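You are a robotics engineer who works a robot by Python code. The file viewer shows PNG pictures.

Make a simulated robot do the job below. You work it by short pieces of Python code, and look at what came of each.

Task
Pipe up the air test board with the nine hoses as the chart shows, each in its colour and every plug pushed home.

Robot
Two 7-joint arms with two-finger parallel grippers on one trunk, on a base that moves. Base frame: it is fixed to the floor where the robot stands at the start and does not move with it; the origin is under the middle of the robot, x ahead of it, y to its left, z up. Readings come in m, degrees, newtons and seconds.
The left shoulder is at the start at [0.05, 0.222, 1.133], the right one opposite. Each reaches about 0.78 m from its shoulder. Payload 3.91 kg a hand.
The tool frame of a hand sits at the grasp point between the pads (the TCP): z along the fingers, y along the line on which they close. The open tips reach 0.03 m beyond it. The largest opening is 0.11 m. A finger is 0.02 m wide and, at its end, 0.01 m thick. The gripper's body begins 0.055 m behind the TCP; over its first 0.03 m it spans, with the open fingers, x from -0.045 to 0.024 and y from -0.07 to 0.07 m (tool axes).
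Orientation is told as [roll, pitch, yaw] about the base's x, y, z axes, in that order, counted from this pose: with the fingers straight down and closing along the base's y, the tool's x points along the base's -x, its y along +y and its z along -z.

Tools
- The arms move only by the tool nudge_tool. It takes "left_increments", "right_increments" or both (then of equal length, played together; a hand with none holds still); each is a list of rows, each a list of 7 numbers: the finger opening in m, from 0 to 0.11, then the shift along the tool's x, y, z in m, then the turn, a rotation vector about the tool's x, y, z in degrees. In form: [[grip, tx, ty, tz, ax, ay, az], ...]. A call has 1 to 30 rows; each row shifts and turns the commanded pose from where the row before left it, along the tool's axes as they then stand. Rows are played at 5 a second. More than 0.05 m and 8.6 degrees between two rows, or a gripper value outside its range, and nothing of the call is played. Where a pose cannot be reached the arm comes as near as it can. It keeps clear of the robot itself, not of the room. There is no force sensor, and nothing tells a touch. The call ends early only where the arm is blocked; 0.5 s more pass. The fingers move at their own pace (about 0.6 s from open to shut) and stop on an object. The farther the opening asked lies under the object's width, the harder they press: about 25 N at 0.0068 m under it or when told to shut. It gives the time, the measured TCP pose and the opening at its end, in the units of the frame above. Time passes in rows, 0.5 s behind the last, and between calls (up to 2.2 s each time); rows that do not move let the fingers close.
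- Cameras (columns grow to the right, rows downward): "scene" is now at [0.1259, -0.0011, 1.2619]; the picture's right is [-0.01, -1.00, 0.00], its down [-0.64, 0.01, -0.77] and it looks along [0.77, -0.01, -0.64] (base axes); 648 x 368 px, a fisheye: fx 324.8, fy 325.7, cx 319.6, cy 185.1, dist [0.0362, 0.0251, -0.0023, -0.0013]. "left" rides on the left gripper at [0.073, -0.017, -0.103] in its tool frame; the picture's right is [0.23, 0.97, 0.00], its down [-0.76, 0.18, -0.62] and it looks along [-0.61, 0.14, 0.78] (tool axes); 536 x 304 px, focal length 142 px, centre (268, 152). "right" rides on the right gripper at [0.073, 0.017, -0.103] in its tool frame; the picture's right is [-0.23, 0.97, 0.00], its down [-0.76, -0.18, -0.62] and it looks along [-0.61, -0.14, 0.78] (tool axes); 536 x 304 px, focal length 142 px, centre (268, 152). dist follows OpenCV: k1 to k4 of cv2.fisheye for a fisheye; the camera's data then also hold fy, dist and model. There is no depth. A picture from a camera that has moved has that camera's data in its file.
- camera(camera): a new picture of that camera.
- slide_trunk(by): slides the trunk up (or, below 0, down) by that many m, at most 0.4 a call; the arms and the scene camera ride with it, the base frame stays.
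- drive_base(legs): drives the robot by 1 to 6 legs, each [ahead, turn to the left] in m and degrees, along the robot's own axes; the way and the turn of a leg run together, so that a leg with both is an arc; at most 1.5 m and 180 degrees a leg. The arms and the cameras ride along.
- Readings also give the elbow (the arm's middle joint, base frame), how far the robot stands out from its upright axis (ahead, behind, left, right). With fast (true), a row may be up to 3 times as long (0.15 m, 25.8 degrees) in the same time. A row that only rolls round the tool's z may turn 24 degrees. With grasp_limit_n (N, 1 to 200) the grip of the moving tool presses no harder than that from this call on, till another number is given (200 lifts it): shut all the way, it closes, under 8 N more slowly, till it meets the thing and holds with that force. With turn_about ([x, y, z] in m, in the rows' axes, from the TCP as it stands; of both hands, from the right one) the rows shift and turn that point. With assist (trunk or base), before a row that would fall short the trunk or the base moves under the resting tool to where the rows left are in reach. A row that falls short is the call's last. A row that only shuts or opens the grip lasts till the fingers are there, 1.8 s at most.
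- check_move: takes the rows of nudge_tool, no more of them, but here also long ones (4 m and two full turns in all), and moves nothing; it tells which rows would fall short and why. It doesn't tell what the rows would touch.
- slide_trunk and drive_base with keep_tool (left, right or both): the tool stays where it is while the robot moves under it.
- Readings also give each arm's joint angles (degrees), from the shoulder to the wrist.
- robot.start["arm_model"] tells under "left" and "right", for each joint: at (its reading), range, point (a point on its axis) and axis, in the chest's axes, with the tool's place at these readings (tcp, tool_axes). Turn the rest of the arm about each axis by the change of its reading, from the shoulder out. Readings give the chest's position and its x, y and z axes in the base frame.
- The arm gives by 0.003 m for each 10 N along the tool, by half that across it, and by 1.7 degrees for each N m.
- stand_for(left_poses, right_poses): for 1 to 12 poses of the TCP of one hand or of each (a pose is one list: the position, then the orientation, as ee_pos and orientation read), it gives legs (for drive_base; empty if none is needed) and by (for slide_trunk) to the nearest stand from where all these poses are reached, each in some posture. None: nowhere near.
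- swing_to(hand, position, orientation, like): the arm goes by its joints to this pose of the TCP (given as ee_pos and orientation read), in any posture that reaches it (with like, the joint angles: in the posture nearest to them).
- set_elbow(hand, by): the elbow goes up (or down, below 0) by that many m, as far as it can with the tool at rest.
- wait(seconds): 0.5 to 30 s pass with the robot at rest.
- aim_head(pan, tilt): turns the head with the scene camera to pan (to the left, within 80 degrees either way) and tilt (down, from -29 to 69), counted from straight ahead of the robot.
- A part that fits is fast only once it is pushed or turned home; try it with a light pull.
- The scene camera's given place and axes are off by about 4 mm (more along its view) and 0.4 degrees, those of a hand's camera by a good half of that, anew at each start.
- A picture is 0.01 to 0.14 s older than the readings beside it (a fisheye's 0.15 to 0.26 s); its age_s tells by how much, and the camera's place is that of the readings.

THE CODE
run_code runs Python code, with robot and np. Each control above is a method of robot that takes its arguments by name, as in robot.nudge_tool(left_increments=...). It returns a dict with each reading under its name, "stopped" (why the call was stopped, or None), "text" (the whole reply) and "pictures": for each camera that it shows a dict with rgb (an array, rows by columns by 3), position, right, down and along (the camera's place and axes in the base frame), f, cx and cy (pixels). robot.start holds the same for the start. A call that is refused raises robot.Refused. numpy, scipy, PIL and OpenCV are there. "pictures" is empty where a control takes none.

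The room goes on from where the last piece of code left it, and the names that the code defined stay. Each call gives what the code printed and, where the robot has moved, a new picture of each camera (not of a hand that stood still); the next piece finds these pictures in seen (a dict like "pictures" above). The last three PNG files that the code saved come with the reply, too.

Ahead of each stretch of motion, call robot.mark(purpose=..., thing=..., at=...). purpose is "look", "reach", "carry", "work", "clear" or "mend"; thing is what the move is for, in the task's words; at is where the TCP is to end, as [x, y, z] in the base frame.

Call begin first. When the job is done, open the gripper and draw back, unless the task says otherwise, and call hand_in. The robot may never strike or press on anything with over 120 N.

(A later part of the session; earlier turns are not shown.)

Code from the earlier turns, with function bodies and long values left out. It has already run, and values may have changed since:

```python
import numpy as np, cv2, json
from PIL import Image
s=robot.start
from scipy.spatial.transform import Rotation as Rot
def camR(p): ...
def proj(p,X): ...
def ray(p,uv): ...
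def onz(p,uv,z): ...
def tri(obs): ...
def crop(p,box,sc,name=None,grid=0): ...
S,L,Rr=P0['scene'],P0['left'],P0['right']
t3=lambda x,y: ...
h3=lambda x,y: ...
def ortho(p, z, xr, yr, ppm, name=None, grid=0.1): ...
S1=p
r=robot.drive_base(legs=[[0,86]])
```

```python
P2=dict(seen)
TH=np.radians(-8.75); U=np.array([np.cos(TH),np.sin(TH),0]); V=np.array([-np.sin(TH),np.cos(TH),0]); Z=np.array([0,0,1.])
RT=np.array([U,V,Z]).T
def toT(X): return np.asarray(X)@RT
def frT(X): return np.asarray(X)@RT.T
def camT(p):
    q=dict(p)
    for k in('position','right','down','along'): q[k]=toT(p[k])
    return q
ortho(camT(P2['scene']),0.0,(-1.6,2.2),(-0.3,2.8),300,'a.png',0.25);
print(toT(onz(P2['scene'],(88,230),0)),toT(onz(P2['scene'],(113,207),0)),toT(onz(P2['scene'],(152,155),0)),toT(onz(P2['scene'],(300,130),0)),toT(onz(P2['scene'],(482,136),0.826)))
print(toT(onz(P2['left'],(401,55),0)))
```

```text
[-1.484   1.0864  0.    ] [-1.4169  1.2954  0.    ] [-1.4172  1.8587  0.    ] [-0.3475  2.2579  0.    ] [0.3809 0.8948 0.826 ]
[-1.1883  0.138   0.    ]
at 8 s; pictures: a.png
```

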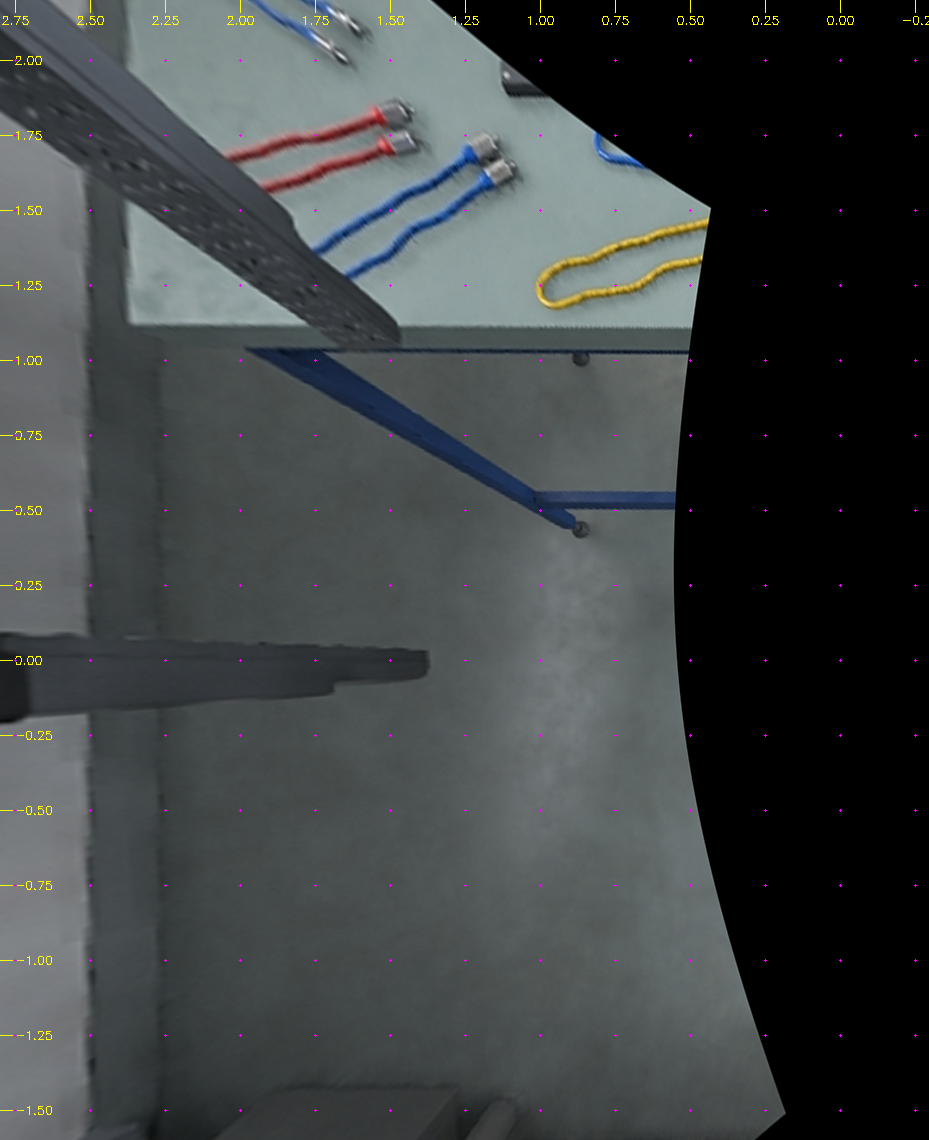

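```python
robot.mark(purpose="reach",thing="working side of the air test board",at=[1.21,1.22,1.154])
r=robot.drive_base(legs=[[0.9,0],[0.862,-94.95],[0.3,0]])
print(r['stopped'],r['robot x, y, heading'])
```

```text
None [0.927, 1.3314, -9.2]
at 19 s; pictures: scene, right, left
```

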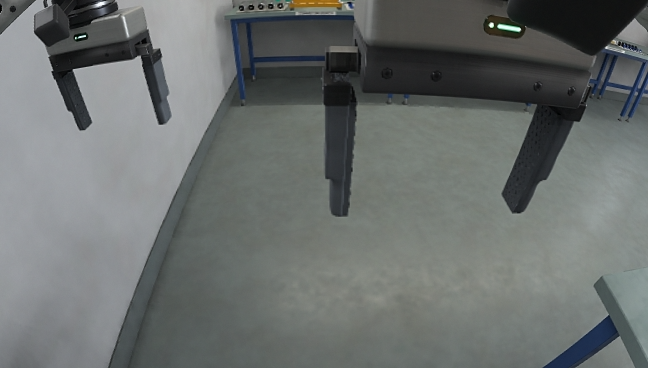

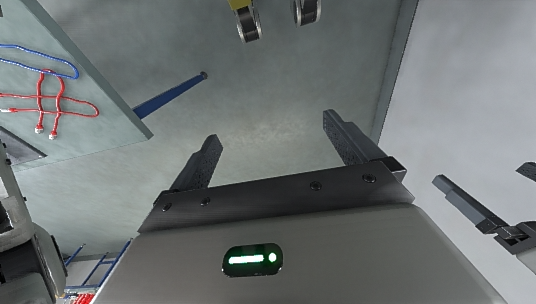

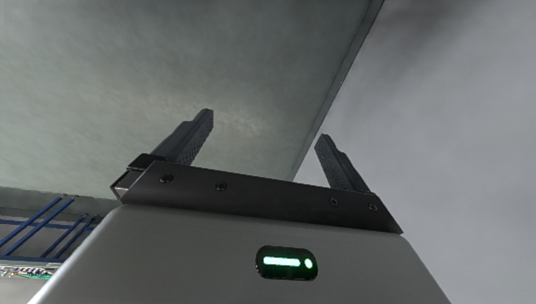

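```python
P3=dict(seen)
robot.mark(purpose="reach",thing="working side of the air test board",at=[1.24,0.05,1.154])
r=robot.drive_base(legs=[[0.55,0],[1.02,-89.55],[0.25,0],[0.628,-90]])
print(r['text'])
```

```text
time: 32.2
left_ee_pos: [1.0553, -0.2583, 1.1254]
left_orientation: [0.0, 0.0, 171.0]
left_gripper_width: 0.1103
left_joint angles: [104.8, 47.1, -75.9, 92.3, -77.9, 114.2, -130.8]
left_elbow: [1.211, -0.4737, 1.194]
right_ee_pos: [1.2763, 0.0264, 1.1552]
right_orientation: [0.2, 0.0, 170.8]
right_gripper_width: 0.1099
right_joint angles: [110.5, 26.7, -64.9, 117.2, -56.2, 109.6, -79.1]
right_elbow: [1.2873, 0.2932, 1.2347]
trunk travel left (down, up): [-0.375, 0.107]
robot x, y, heading: [1.5334, -0.0899, 171.0]
stands out: [0.492, 0.293, 0.495, 0.406]
chest position: [1.5319, -0.0891, 1.1335]
chest axes: [[-0.9875, 0.1576, -0.0002], [-0.1576, -0.9875, 0.0], [-0.0002, 0.0001, 1.0]]
head pan, tilt: [0.0, 40.1]
cut short: leg 2, 4
at 32 s; pictures: scene, right, left
```

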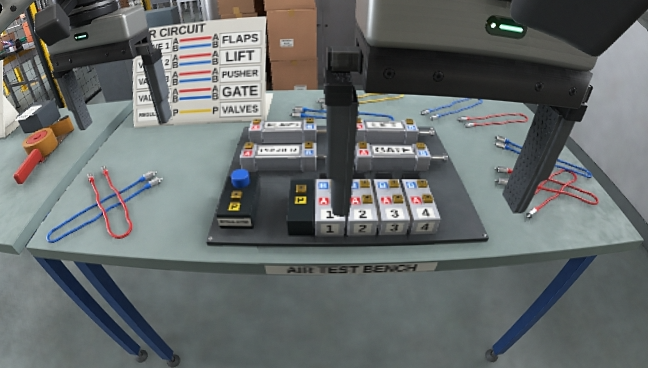

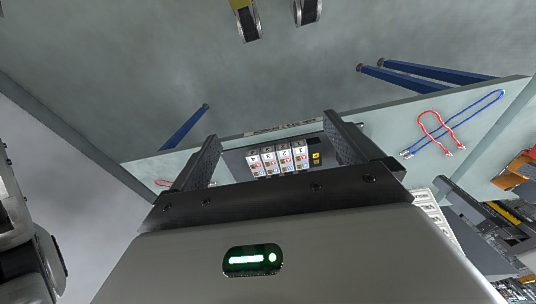

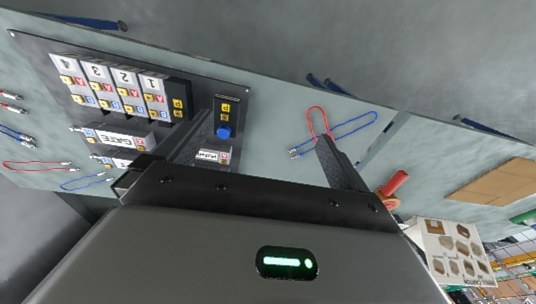

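```python
P4=dict(seen)
def avgpic(cam,n=4):
    ps=[robot.camera(camera=cam)['pictures'][cam] for i in range(n)]
    q=dict(ps[-1]); q['rgb']=np.mean([p['rgb'].astype(float) for p in ps],0).round().astype(np.uint8); return q
S4=avgpic('scene',6)
crop(S4,(120,5,290,135),8,'a.png',10); crop(S4,(195,85,505,255),6,'b.png',10); crop(P4['left'],(0,0,400,220),4.5,'c.png',20);
print(robot.camera(camera='scene')['text'])
```

```text
taken
at 32 s; pictures: a.png, b.png, c.png
```

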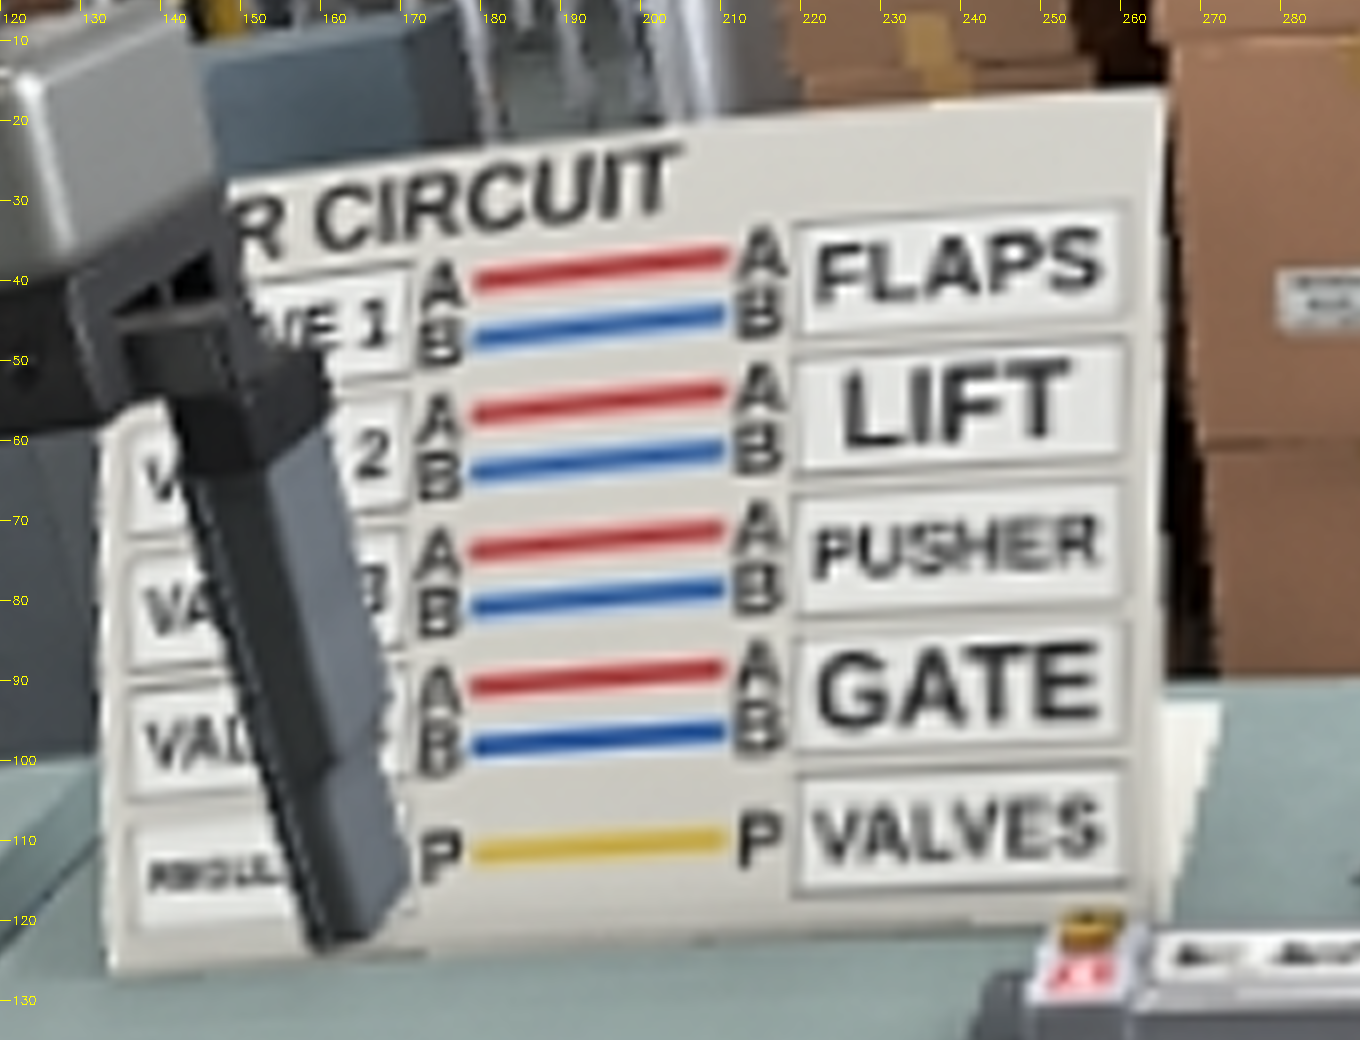

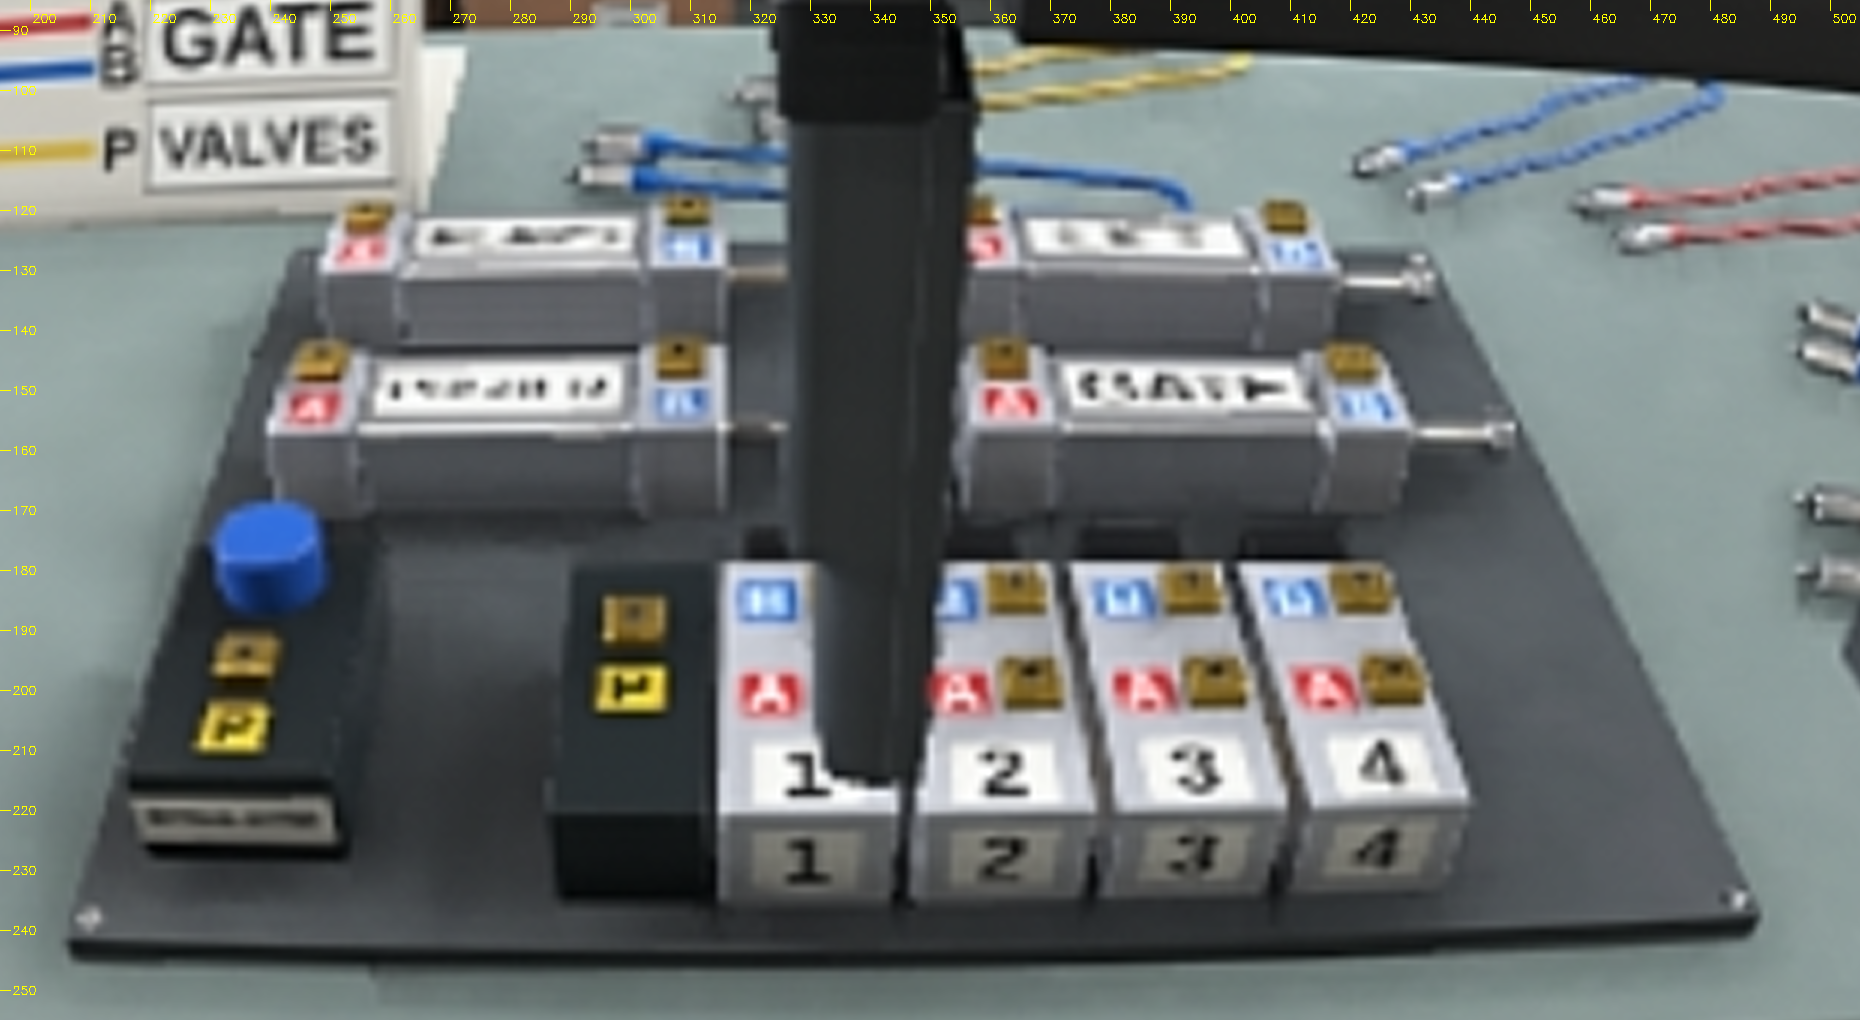

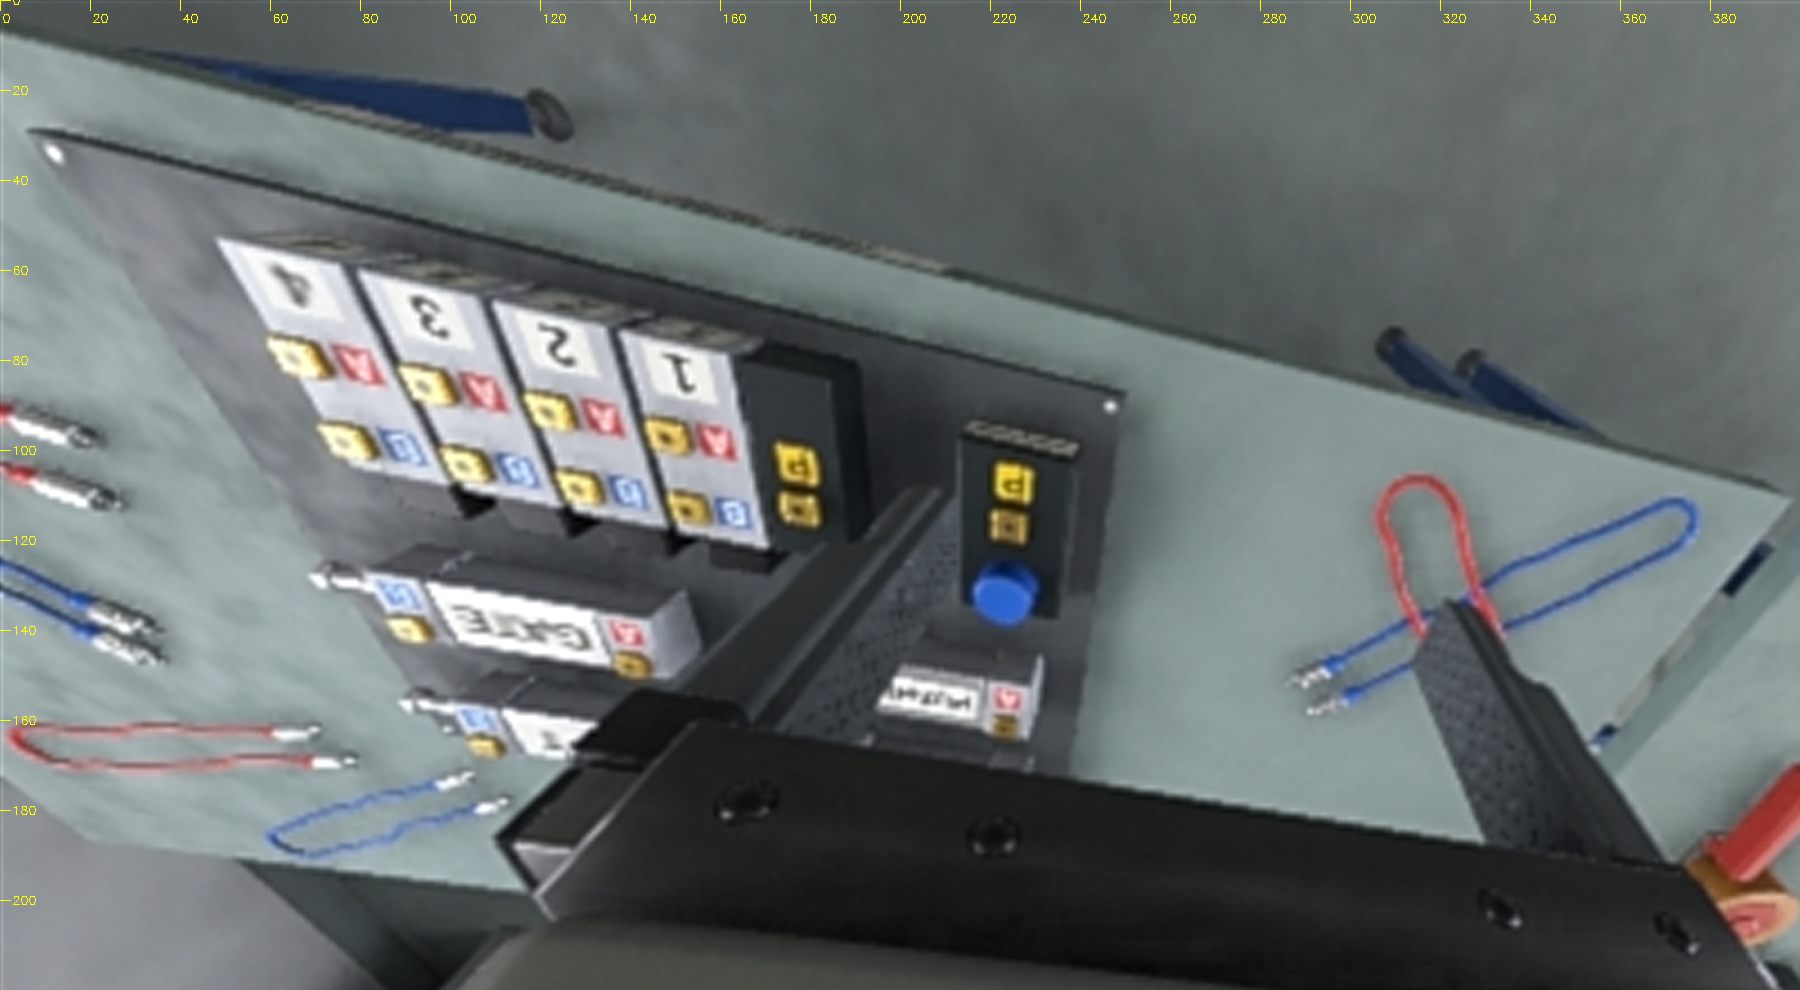

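```python
RW=np.array([-U,-V,Z]).T; OW=1.083*U+0.2*V
def toW(X): return (np.asarray(X,float)-OW)@RW
def frW(X): return np.asarray(X,float)@RW.T+OW
def camW(p):
    if p.get('W'): return p
    q=dict(p); q['position']=toW(p['position']); q['W']=True
    for k in('right','down','along'): q[k]=np.asarray(p[k])@RW
    return q
S4w,L4w,R4w=camW(S4),camW(P4['left']),camW(P4['right'])
sb=lambda x,y:(195+x/6,85+y/6); lb=lambda x,y:(x/4.5,y/4.5)
obs={'RP':(sb(244,652),lb(1008,527)),'VP':(sb(634,612),lb(798,510)),'2A':(sb(1029,672),lb(546,411)),'2B':(sb(1015,580),lb(578,489)),
'3A':(sb(1214,670),lb(424,384)),'3B':(sb(1191,578),lb(462,466)),'4A':(sb(1393,669),lb(293,357)),'4B':(sb(1361,578),lb(342,441)),
'GA':(sb(1005,351),lb(630,665)),'GB':(sb(1353,355),lb(408,630)),'PA':(sb(320,353),lb(1005,726)),'LB':(sb(1284,210),lb(484,746)),
'screwL':(sb(89,917),lb(1110,405)),'screwR':(sb(1738,898),lb(54,152)),'knob':(sb(269,535),lb(1004,600))}
for k,(a,b) in obs.items(): print(k,*tri([(S4w,a),(L4w,b)]))
ortho(S4w,0.83,(-0.05,0.75),(-0.75,0.75),1200,'a.png',0.05); ortho(L4w,0.83,(-0.05,0.75),(-0.75,0.75),1200,'b.png',0.05);
crop(P4['right'],(200,80,536,200),5.5,'c.png',10);
```

```text
RP [0.1086 0.2025 0.8828] [[-0.1, 0.1], [-0.1, 0.1]]
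VP [0.1245 0.0862 0.8839] [[-0.2, 0.3], [-0.2, 0.2]]
2A [ 0.0952 -0.0291  0.886 ] [[-0.1, 0.2], [-0.1, 0.1]]
2B [ 0.138  -0.0298  0.8848] [[-0.1, 0.3], [-0.2, 0.1]]
3A [ 0.0948 -0.0838  0.886 ] [[-0.2, 0.4], [-0.4, 0.2]]
3B [ 0.1369 -0.0846  0.8863] [[-0.1, 0.3], [-0.2, 0.1]]
4A [ 0.0948 -0.1393  0.886 ] [[-0.1, 0.3], [-0.3, 0.1]]
4B [ 0.1358 -0.1393  0.8869] [[-0.2, 0.4], [-0.4, 0.2]]
GA [ 0.2648 -0.0406  0.8857] [[-0.2, 0.4], [-0.2, 0.2]]
GB [ 0.2657 -0.1705  0.8856] [[-0.1, 0.3], [-0.3, 0.2]]
PA [0.2652 0.2057 0.8859] [[-0.3, 0.6], [-0.3, 0.3]]
LB [ 0.369  -0.1679  0.8883] [[-0.2, 0.5], [-0.4, 0.3]]
screwL [0.043  0.2469 0.8363] [[-0.4, 0.3], [-0.3, 0.2]]
screwR [ 0.0409 -0.2517  0.8378] [[-0.2, 0.4], [-0.5, 0.2]]
knob [0.1549 0.2027 0.8899] [[-0.3, 0.5], [-0.3, 0.3]]
at 32 s; pictures: a.png, b.png, c.png
```

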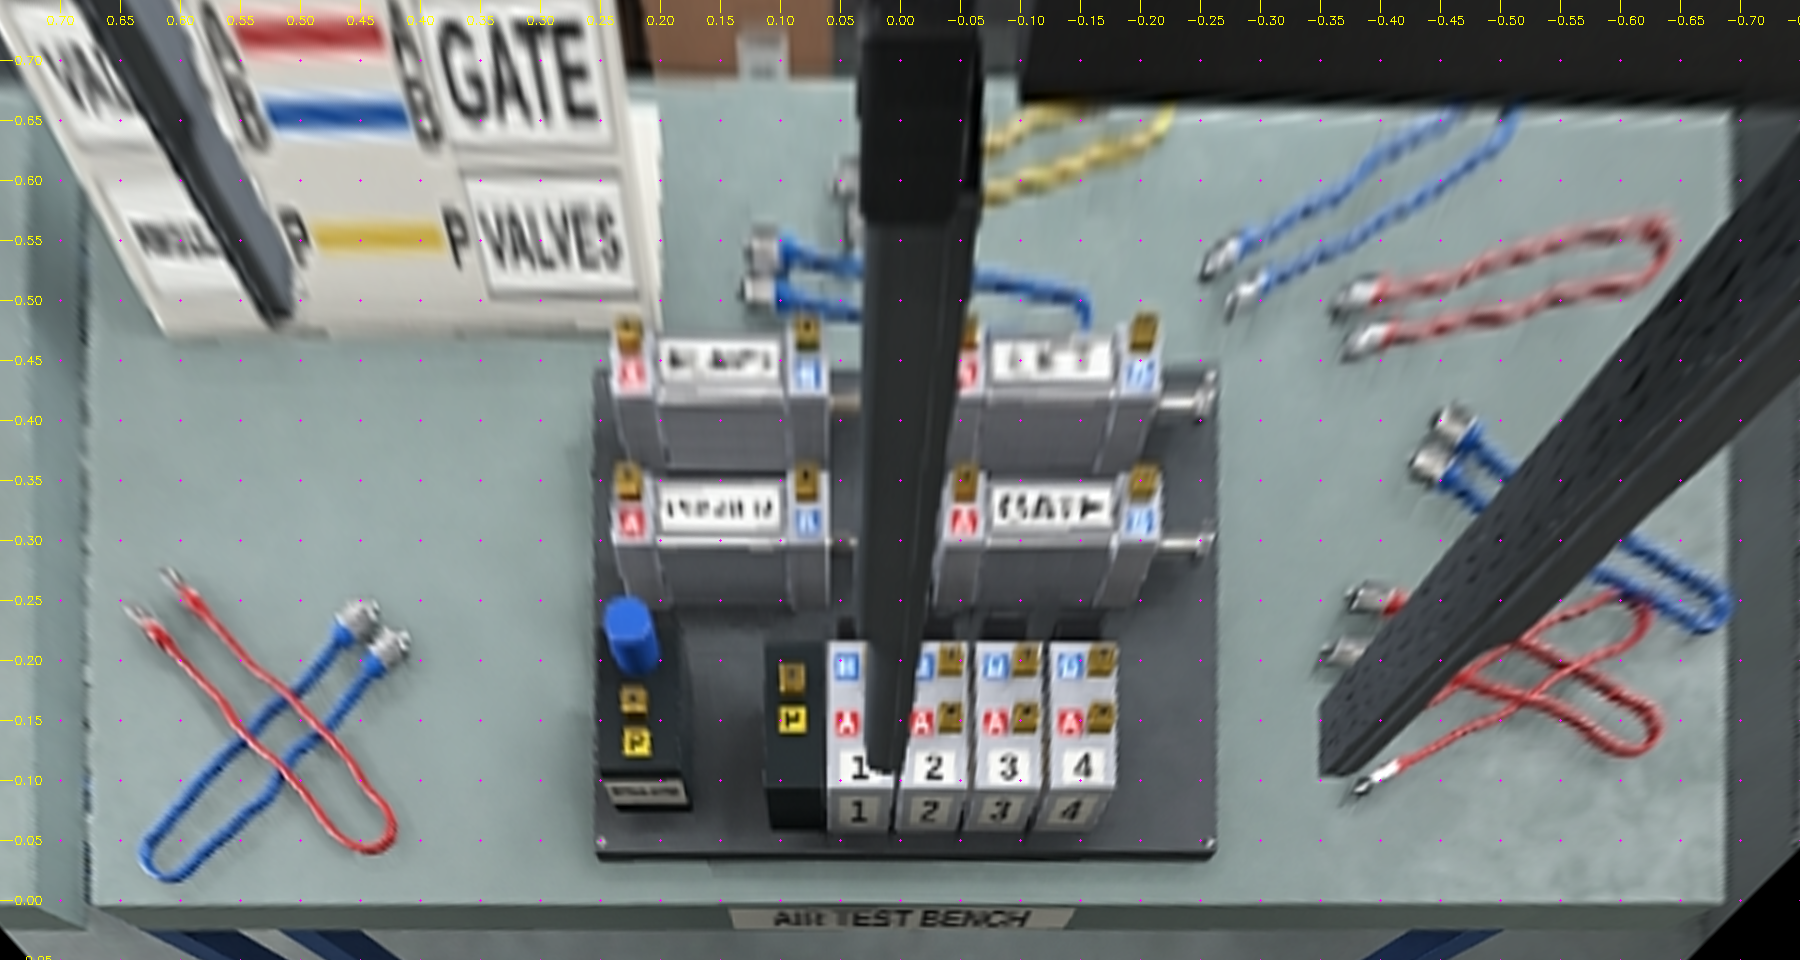

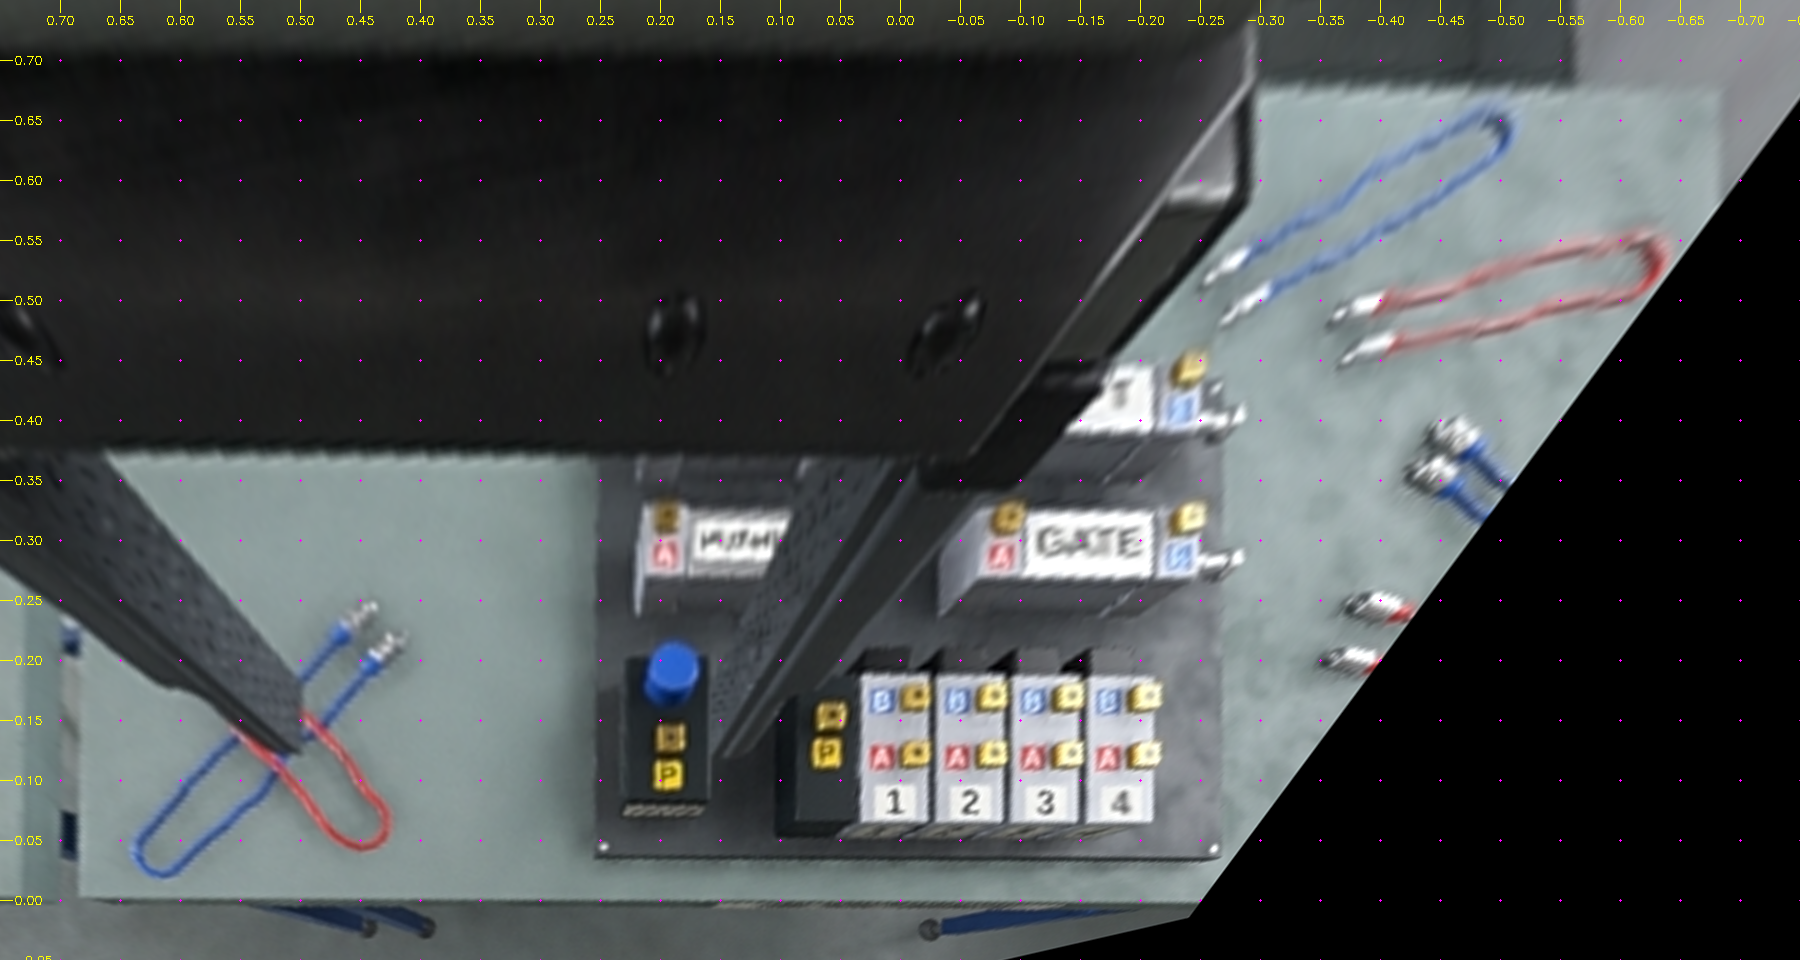

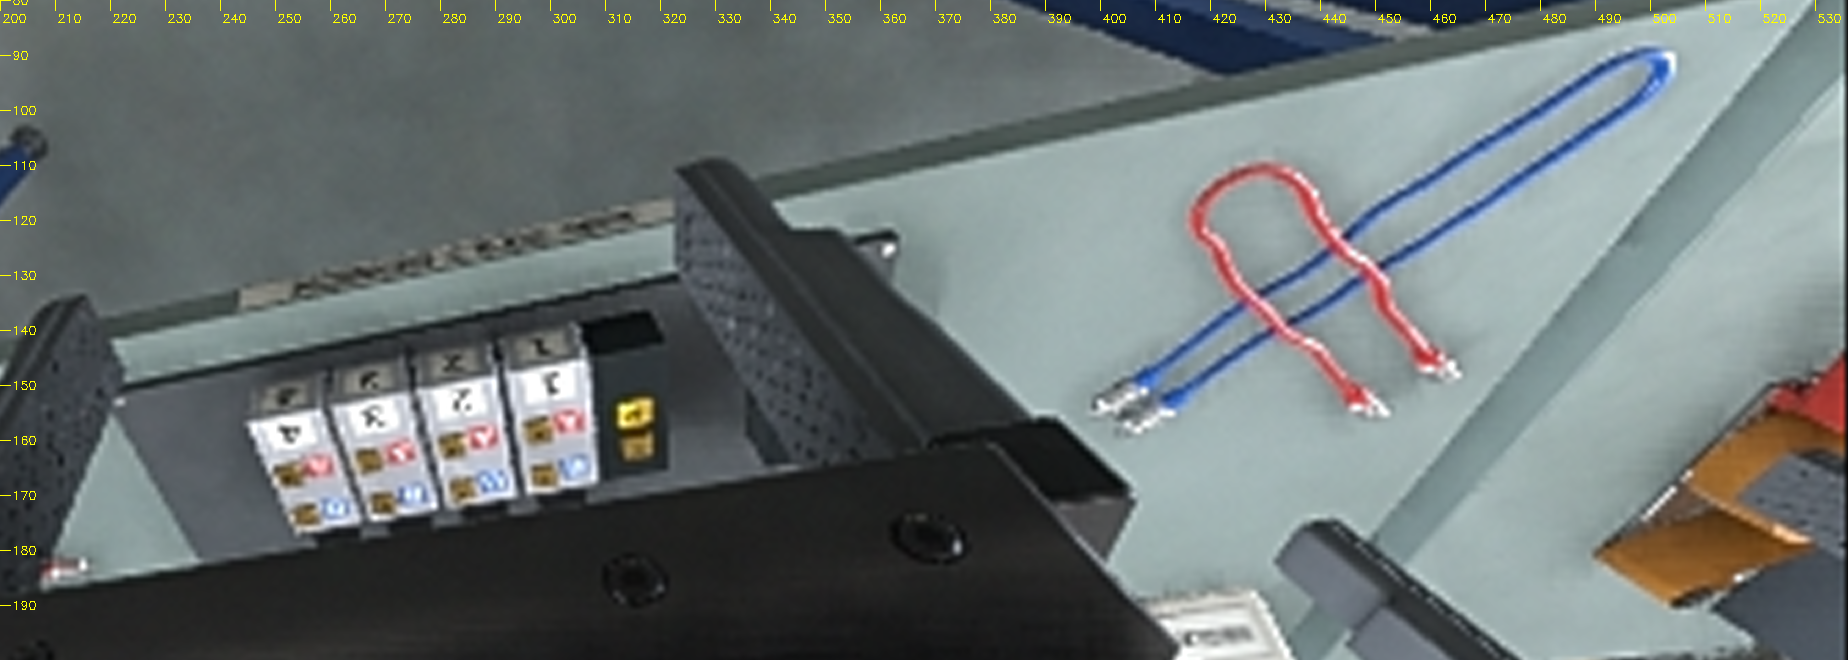

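```python
AM=s['arm_model']
def rv(a):
    th=np.linalg.norm(a)
    if th<1e-12: return np.eye(3)
    k=a/th; K=np.array([[0,-k[2],k[1]],[k[2],0,-k[0]],[-k[1],k[0],0]]); return np.eye(3)+np.sin(th)*K+(1-np.cos(th))*K@K
ARM={}
for h in('left','right'):
    m=AM[h]; ax=np.array(m['axis']); ax/=np.linalg.norm(ax,axis=1)[:,None]
    ARM[h]=dict(at=np.array(m['at']),pt=np.array(m['point']),ax=ax,tcp=np.array(m['tcp']),R=Rot.from_matrix(np.array(m['tool_axes']).T).as_matrix(),rng=np.array(m['range']))
def fk(h,q,full=False):
    m=ARM[h]; R=np.eye(3); t=np.zeros(3); pts=[];axs=[]
    for i in range(7):
        pts.append(R@m['pt'][i]+t); axs.append(R@m['ax'][i])
        Ri=rv(m['ax'][i]*np.radians(q[i]-m['at'][i])); t=t+R@(m['pt'][i]-Ri@m['pt'][i]); R=R@Ri
    p=R@m['tcp']+t; Rt=R@m['R']
    return (p,Rt,np.array(pts),np.array(axs)) if full else (p,Rt)
def ik(h,p,R,q0,it=60):
    q=np.array(q0,float); lo,hi=ARM[h]['rng'].T
    for i in range(it):
        pp,RR,pts,axs=fk(h,q,True)
        e=np.r_[p-pp,0.3*Rot.from_matrix(R@RR.T).as_rotvec()]
        if np.linalg.norm(e)<2e-4: break
        J=np.vstack([np.cross(axs,pp-pts).T,0.3*axs.T]); w=np.ones(7)
        for k in range(2):
            Jw=J*w; dq=w*(Jw.T@np.linalg.solve(Jw@Jw.T+2e-4*np.eye(6),e))
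            blk=((q>=hi-3.01)&(dq>0))|((q<=lo+3.01)&(dq<0))
            if not blk.any(): break
            w[blk]=0
        dq=np.degrees(dq); dq*=min(1,20/max(np.abs(dq).max(),1e-9)); q=np.clip(q+dq,lo+3,hi-3)
    return q,np.linalg.norm(e)
R0=np.diag([-1.,1,-1])
def ori2R(o): return Rot.from_euler('xyz',o,degrees=True).as_matrix()@R0
def R2ori(R): return Rot.from_matrix(R@R0.T).as_euler('xyz',degrees=True)
def Rz(d): return rv(np.array([0,0,np.radians(d)]))
def graspR(az,al):   # plug tip points to azimuth az; fingers lean al from vertical toward the tip; camera on top
    t=Rz(az)@[1,0,0]; a=np.radians(al); z=np.sin(a)*t-np.cos(a)*Z; x=np.cos(a)*t+np.sin(a)*Z
    return np.array([x,np.cross(z,x),z]).T
def insR(az,al):     # fingers point to azimuth az, plug upright, camera below
    t=Rz(az)@[1,0,0]; b=np.radians(90-al); z=np.sin(b)*t-np.cos(b)*Z; x=-np.cos(b)*t-np.sin(b)*Z
    return np.array([x,np.cross(z,x),z]).T
def tochest(st,p,R):
    Rc=Rz(st[2]); return Rc.T@(np.asarray(p)-[st[0],st[1],st[3]]),Rc.T@R
for h in('left','right'):
    p,R=fk(h,r[h+'_joint angles']); C=np.array(r['chest axes']).T
    print(C@p+r['chest position'],r[h+'_ee_pos'],R2ori(C@R))
    _,_,pts,_=fk(h,ARM[h]['at'],True); print(np.linalg.norm(pts[3]-pts[1]),np.linalg.norm(pts[5]-pts[3]))
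    print(max(np.linalg.norm((lambda P:P[5]-P[1])(fk(h,[0,30,0,e,0,0,0],True)[2])) for e in range(2,40)))
rng=np.random.default_rng(0)
def allik(h,st,p,R,n=14):
    pc,Rc=tochest(st,p,R); lo,hi=ARM[h]['rng'].T; out=[]
    for i in range(n):
        q0=ARM[h]['at']+rng.normal(0,1,7)*[30,25,35,20,60,60,100]; q,e=ik(h,pc,Rc,np.clip(q0,lo+5,hi-5))
        if e<1e-3: out.append((q,fk(h,q,True)[2][3][2]+st[3]))
    return out
for q,ez in allik('right',(-0.15,-0.1,75,1.133),[0.597,0.015,0.853],graspR(98,55)): print(q.round(0),round(ez,3))
print()
for az in(0,45,90,-45,-90):
  for q,ez in allik('right',(-0.15,-0.1,75,1.133),[0.369,0.07,0.92],insR(az,55),5): print(az,q.round(0),round(ez,3))
```

```text
[ 1.0552 -0.2587  1.1252] [1.0553, -0.2583, 1.1254] [ -0.0096   0.0639 171.0435]
0.2982920883965916 0.28872443609781284
0.5870154898524723
[1.2766 0.0262 1.1549] [1.2763, 0.0264, 1.1552] [  0.1162  -0.0521 170.7478]
0.29828545053354516 0.2886756137951386
0.5869600950484826
[  78.   86. -144.   37.   30.   72. -120.] 1.11
[  28.   87.  -85.   37. -161.  -71.   63.] 1.103
[  78.   64.  144.   37.  103.   93. -129.] 1.091
[  78.   86. -144.   37.   30.   72. -120.] 1.11
[  78.   64.  144.   37.  103.   93. -129.] 1.091
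[  70.   86. -134.   37.   28.   72. -119.] 1.108
[  68.   86. -131.   37.   27.   72. -119.] 1.108

0 [  70.   95.  -85.  135. -131.   94.  -62.] 1.137
0 [  60.   95.  -75.  135. -130.   94.  -62.] 1.142
0 [ 133.   99. -144.  135. -134.  101.  -68.] 1.096
0 [  70.   95.  -85.  135. -131.   94.  -62.] 1.137
45 [ 65. -19.  86. 139. 145.  99. 102.] 1.011
45 [  91.  116. -106.  139. -133.   62. -116.] 1.125
45 [ -33.   42.   44.  139. -139.   90. -145.] 0.947
45 [  83.  115. -100.  139. -133.   59. -113.] 1.143
90 [ 98.   3. 107. 125. 114. 100.  36.] 1.17
90 [  -8.  138.  -56.  125. -111.  -21. -146.] 1.341
90 [  -8.  138.  -56.  125. -111.  -22. -146.] 1.341
90 [  -9.  139.  -56.  125. -110.  -22. -147.] 1.342
-45 [ 101.   81. -114.  117. -109.  110.  -25.] 1.137
-45 [  98.   81. -110.  117. -109.  111.  -25.] 1.135
-45 [ 42. -20.  49. 117. -79. -98.  41.] 0.929
-45 [  94.   81. -106.  117. -109.  111.  -25.] 1.132
-45 [  88.   82.  -99.  117. -110.  112.  -26.] 1.127
-90 [ 125.   72. -144.   98.  -79.  103.    5.] 1.179
-90 [-43. 117.  16.  98. -71.  93.   2.] 1.223
-90 [  60.  -14.   66.   98.   81.  106. -100.] 0.993
-90 [ 125.   72. -144.   98.  -79.  103.    5.] 1.179
-90 [  55.  -11.   59.   98.   86.  112. -100.] 0.97
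at 32 s; pictures: none, as the robot has not moved
```

```python
from scipy.interpolate import PchipInterpolator
from scipy.spatial.transform import RotationSpline
ST={'r':r}; GR={'left':0.11,'right':0.11}
def upd(r):
    if 'right_ee_pos' in r: ST['r']=r
    if r.get('stopped'): print('STOPPED:',r['stopped'])
    for ln in r['text'].split('\n'):
        if ln.split(':')[0] not in ('time','left_ee_pos','left_orientation','left_gripper_width','left_joint angles','left_elbow','right_ee_pos','right_orientation','right_gripper_width','right_joint angles','right_elbow','trunk travel left (down, up)','robot x, y, heading','stands out','chest position','chest axes','head pan, tilt'): print('>>',ln)
    return r
def pose(h,r=None):
    r=r or ST['r']; return toW(r[h+'_ee_pos']),RW.T@ori2R(r[h+'_orientation'])
def stand(r=None):
    r=r or ST['r']; c=toW(r['chest position']); a=np.array(r['chest axes'][0])@RW
    return np.array([c[0],c[1],np.degrees(np.arctan2(a[1],a[0])),c[2]])
def show(h):
    p,R=pose(h); r=ST['r']; print(h,'p',p,'z',R[:,2].round(3),'x',R[:,0].round(3),'w',r[h+'_gripper_width'],'q',r[h+'_joint angles'],'elb',toW(r[h+'_elbow']).round(3),'t',r['time'])
def ang(Ra,Rb): return np.degrees(np.linalg.norm(Rot.from_matrix(Ra.T@Rb).as_rotvec()))
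def path(wps,v=0.035,w=7.5,ease=2.0):
    # wps: list of (p,R,grip), the first is the start; gives the poses of the rows along a smooth curve
    d=[max(np.linalg.norm(b[0]-a[0])/v,ang(a[1],b[1])/w,1e-3) for a,b in zip(wps[:-1],wps[1:])]
    t=np.r_[0,np.cumsum(d)]
    fp=PchipInterpolator(t,np.array([x[0] for x in wps])) if len(wps)>2 else (lambda u: wps[0][0]+np.multiply.outer(np.asarray(u)/t[-1],wps[1][0]-wps[0][0]))
    qs=[Rot.from_matrix(x[1]).as_quat() for x in wps]
    for i in range(1,len(qs)):
        if qs[i]@qs[i-1]<0: qs[i]=-qs[i]
    fq=PchipInterpolator(t,np.array(qs)); fg=PchipInterpolator(t,[x[2] for x in wps])
    u=np.linspace(0,t[-1],600); P=fp(u); Q=Rot.from_quat(fq(u))
    ds=np.maximum(np.linalg.norm(np.diff(P,axis=0),axis=1)/v,np.degrees((Q[:-1].inv()*Q[1:]).magnitude())/w)+1e-9
    S_=np.r_[0,np.cumsum(ds)]; n=max(1,int(np.ceil(S_[-1]+(ease if S_[-1]>1 else 0))))
    k=np.arange(n)+0.5; sp=np.minimum(1,np.minimum(k,n-k)/max(ease,1e-6)); ss=np.cumsum(sp)/sp.sum()*S_[-1]
    uu=np.interp(ss,S_,u)
    return [(fp(x),Rot.from_quat(fq(x)).as_matrix(),float(fg(x))) for x in uu]
def rows(start,ps):
    out=[]; p,R=start[0],start[1]
    for q,Q,g in ps:
        out.append([float(np.clip(g,0,0.11))]+[float(x) for x in R.T@(q-p)]+[float(x) for x in np.degrees(Rot.from_matrix(R.T@Q).as_rotvec())]); p,R=q,Q
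    return out
def simq(h,ps,q0=None,st=None):
    st=stand() if st is None else st; q=np.array(ST['r'][h+'_joint angles'] if q0 is None else q0); o=[]
    for p,R,g in ps:
        q,e=ik(h,*tochest(st,p,R),q); o.append((q,e))
    return o
def chk(h,rw):
    c=robot.check_move(**{h+'_increments':rw}); print(c['text']); return c
def mark(purpose,thing,pW): robot.mark(purpose=purpose,thing=thing,at=[float(x) for x in np.round(frW(pW),4)])
print(stand()); show('right')
st=stand(); Rs=Rz(st[2]); loc=lambda x,y,z: Rs@[x,y,0]+[st[0],st[1],z]
p,R=pose('right')
wps=[(p,R,0.11),(loc(0.44,-0.27,1.14),Rs@Rz(-85)@R0,0.07),(loc(0.30,-0.52,1.11),Rs@graspR(5,25),0.03)]
ps=path(wps,w=8); print(len(ps))
for q,e in simq('right',ps)[::3]: print(q.round(0),round(e,4))
chk('right',rows(wps[0],ps));
```

```text
[-0.4446  0.055  -0.3176  1.1335]
right p [-0.1744 -0.0202  1.1552] z [ 0.     0.003 -1.   ] x [-1.     0.008  0.   ] w 0.1099 q [110.5, 26.7, -64.9, 117.2, -56.2, 109.6, -79.1] elb [-0.145 -0.286  1.235] t 32.2
25
[110.  28. -65. 117. -57. 110. -79.] 0.0001
[110.  35. -70. 110. -63. 112. -74.] 0.0
[111.  41. -77. 101. -68. 112. -67.] 0.0
[112.  46. -82.  94. -72. 112. -58.] 0.0
[114.  54. -87.  91. -75. 112. -47.] 0.0
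[115.  67. -87.  94. -77. 110. -34.] 0.0
[117.  81. -86.  99. -80. 107. -21.] 0.0
[119.  96. -84. 104. -83. 104.  -9.] 0.0
[121. 106. -82. 107. -85. 103.  -3.] 0.0001
every row is in reach
at 32 s; pictures: scene
```

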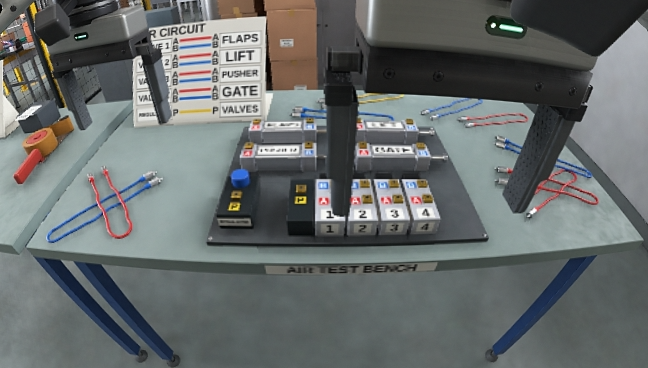

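```python
HC={}
for h,sg in(('left',-1),('right',1)):
    pc=P4[h]; Rt=ori2R(ST['r'][h+'_orientation']); print(h,Rt.T@(pc['position']-ST['r'][h+'_ee_pos']),(Rt.T@camR(pc)).T)
    HC[h]=(np.array([0.073,0.017*sg,-0.103]),Rt.T@camR(pc))
def vcam(h,p,R):
    c,C=HC[h]; M=R@C; return dict(position=p+R@c,right=M[:,0],down=M[:,1],along=M[:,2],f=142.3,cx=268.,cy=152.,W=True)
im=P3['right']['rgb'].copy(); im=cv2.resize(im,None,fx=2,fy=2)
for (pp,RR),col in zip([(loc(0.30,-0.52,1.11),graspR(10,25)),(loc(0.30,-0.55,1.11),graspR(10,0)),(loc(0.22,-0.58,1.11),graspR(0,10))],[(255,0,0),(0,255,0),(255,255,0)]):
    c=vcam('right',pp,Rs@RR)
    for z in np.arange(0.2,1.15,0.1):
        for x in(-0.1,0.1):
            uv=proj(c,loc(x,-0.05,z)); cv2.circle(im,tuple(int(2*a) for a in uv),5 if abs(z-0.8)<.01 else 2,col,-1)
Image.fromarray(im).save('a.png')
```

```text
left [ 0.0731 -0.0164 -0.1029] [[ 0.2273  0.9738  0.0004]
 [-0.7617  0.1782 -0.623 ]
 [-0.6068  0.1414  0.7822]]
right [ 0.074   0.0172 -0.1017] [[-0.2284  0.9736  0.0005]
 [-0.7618 -0.1784 -0.6228]
 [-0.6063 -0.1426  0.7824]]
at 32 s; pictures: a.png
```

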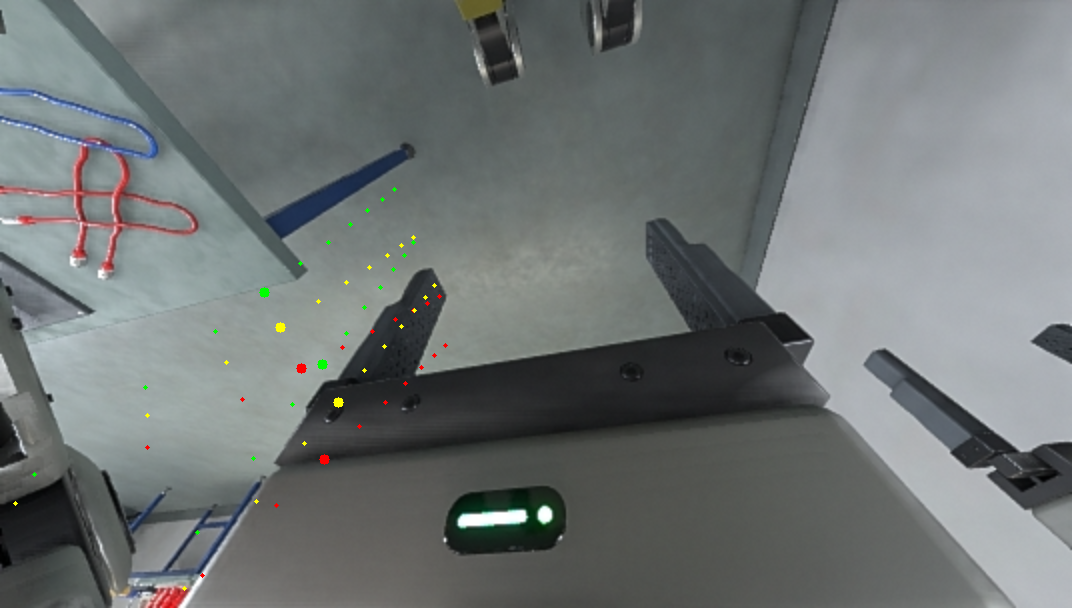

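```python
CMD={}
def run(h,ps,start,**kw):
    rw=rows(start,ps); assert len(rw)<=30,len(rw)
    r=upd(robot.nudge_tool(**{h+'_increments':rw},**kw)); GR[h]=rw[-1][0]; CMD[h]=(ps[-1][0],ps[-1][1])
    p,R=pose(h); print('rows',len(rw),'err mm',((p-ps[-1][0])*1000).round(1),'deg',np.degrees(Rot.from_matrix(R@ps[-1][1].T).as_rotvec()).round(2)); show(h); return r
p,R=pose('right')
wps=[(p,R,0.11),(loc(0.40,-0.28,1.12),Rs@Rz(-88)@R0,0.07),(loc(0.32,-0.54,1.09),Rs@graspR(3,5),0.03)]
ps=path(wps,w=8); chk('right',rows(wps[0],ps))
mark('reach','first hose plug',wps[-1][0])
r=run('right',ps,wps[0]); print(r['stands out'],r['chest position'],list(r['pictures']))
```

```text
every row is in reach
>> right joints allow a turn about the tool's z of: [170.0, -170.0]
rows 25 err mm [ 0.8 -1.2 -1.4] deg [ 0.1  -0.1  -0.12]
right p [-0.1268 -0.4879  1.0886] z [ 0.089  0.006 -0.996] x [0.995 0.044 0.089] w 0.03 q [124.4, 93.1, -94.5, 92.7, -89.8, 114.9, -2.9] elb [-0.396 -0.465  1.136] t 37.7
[0.492, 0.293, 0.496, 0.598] [1.5326, -0.0883, 1.1336] []
at 38 s; pictures: scene, right
```

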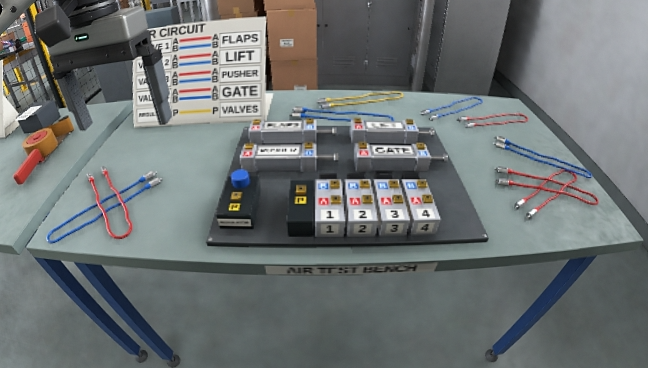

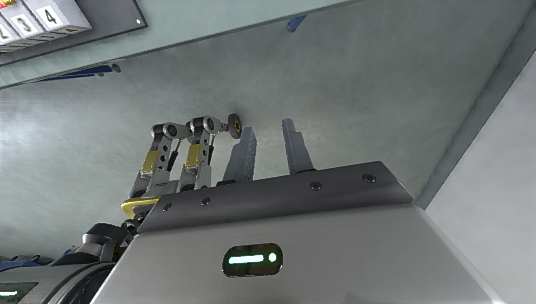

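```python
R5=camW(avgpic('right',4)); S5=camW(avgpic('scene',6))
o=crop(R5,(0,90,270,304),6,None,20)
st=stand()
for z in np.arange(0.1,1.15,0.1):
    for (x,y,col) in((0,0,(255,0,0)),(0.15,0.15,(0,255,0)),(0.15,-0.15,(0,255,255)),(0,-0.15,(255,0,255))):
        uv=(proj(R5,loc(x,y,z))-[0,90])*6; cv2.circle(o,tuple(int(a) for a in uv),3,col,-1); cv2.putText(o,'%.1f'%z,tuple(int(a)+4 for a in uv),0,0.4,col,1)
Image.fromarray(o).save('a.png')
crop(S5,(195,85,505,255),6,'b.png',10); crop(S5,(400,85,640,235),7,'c.png',10);
```

```text
at 38 s; pictures: a.png, b.png, c.png
```

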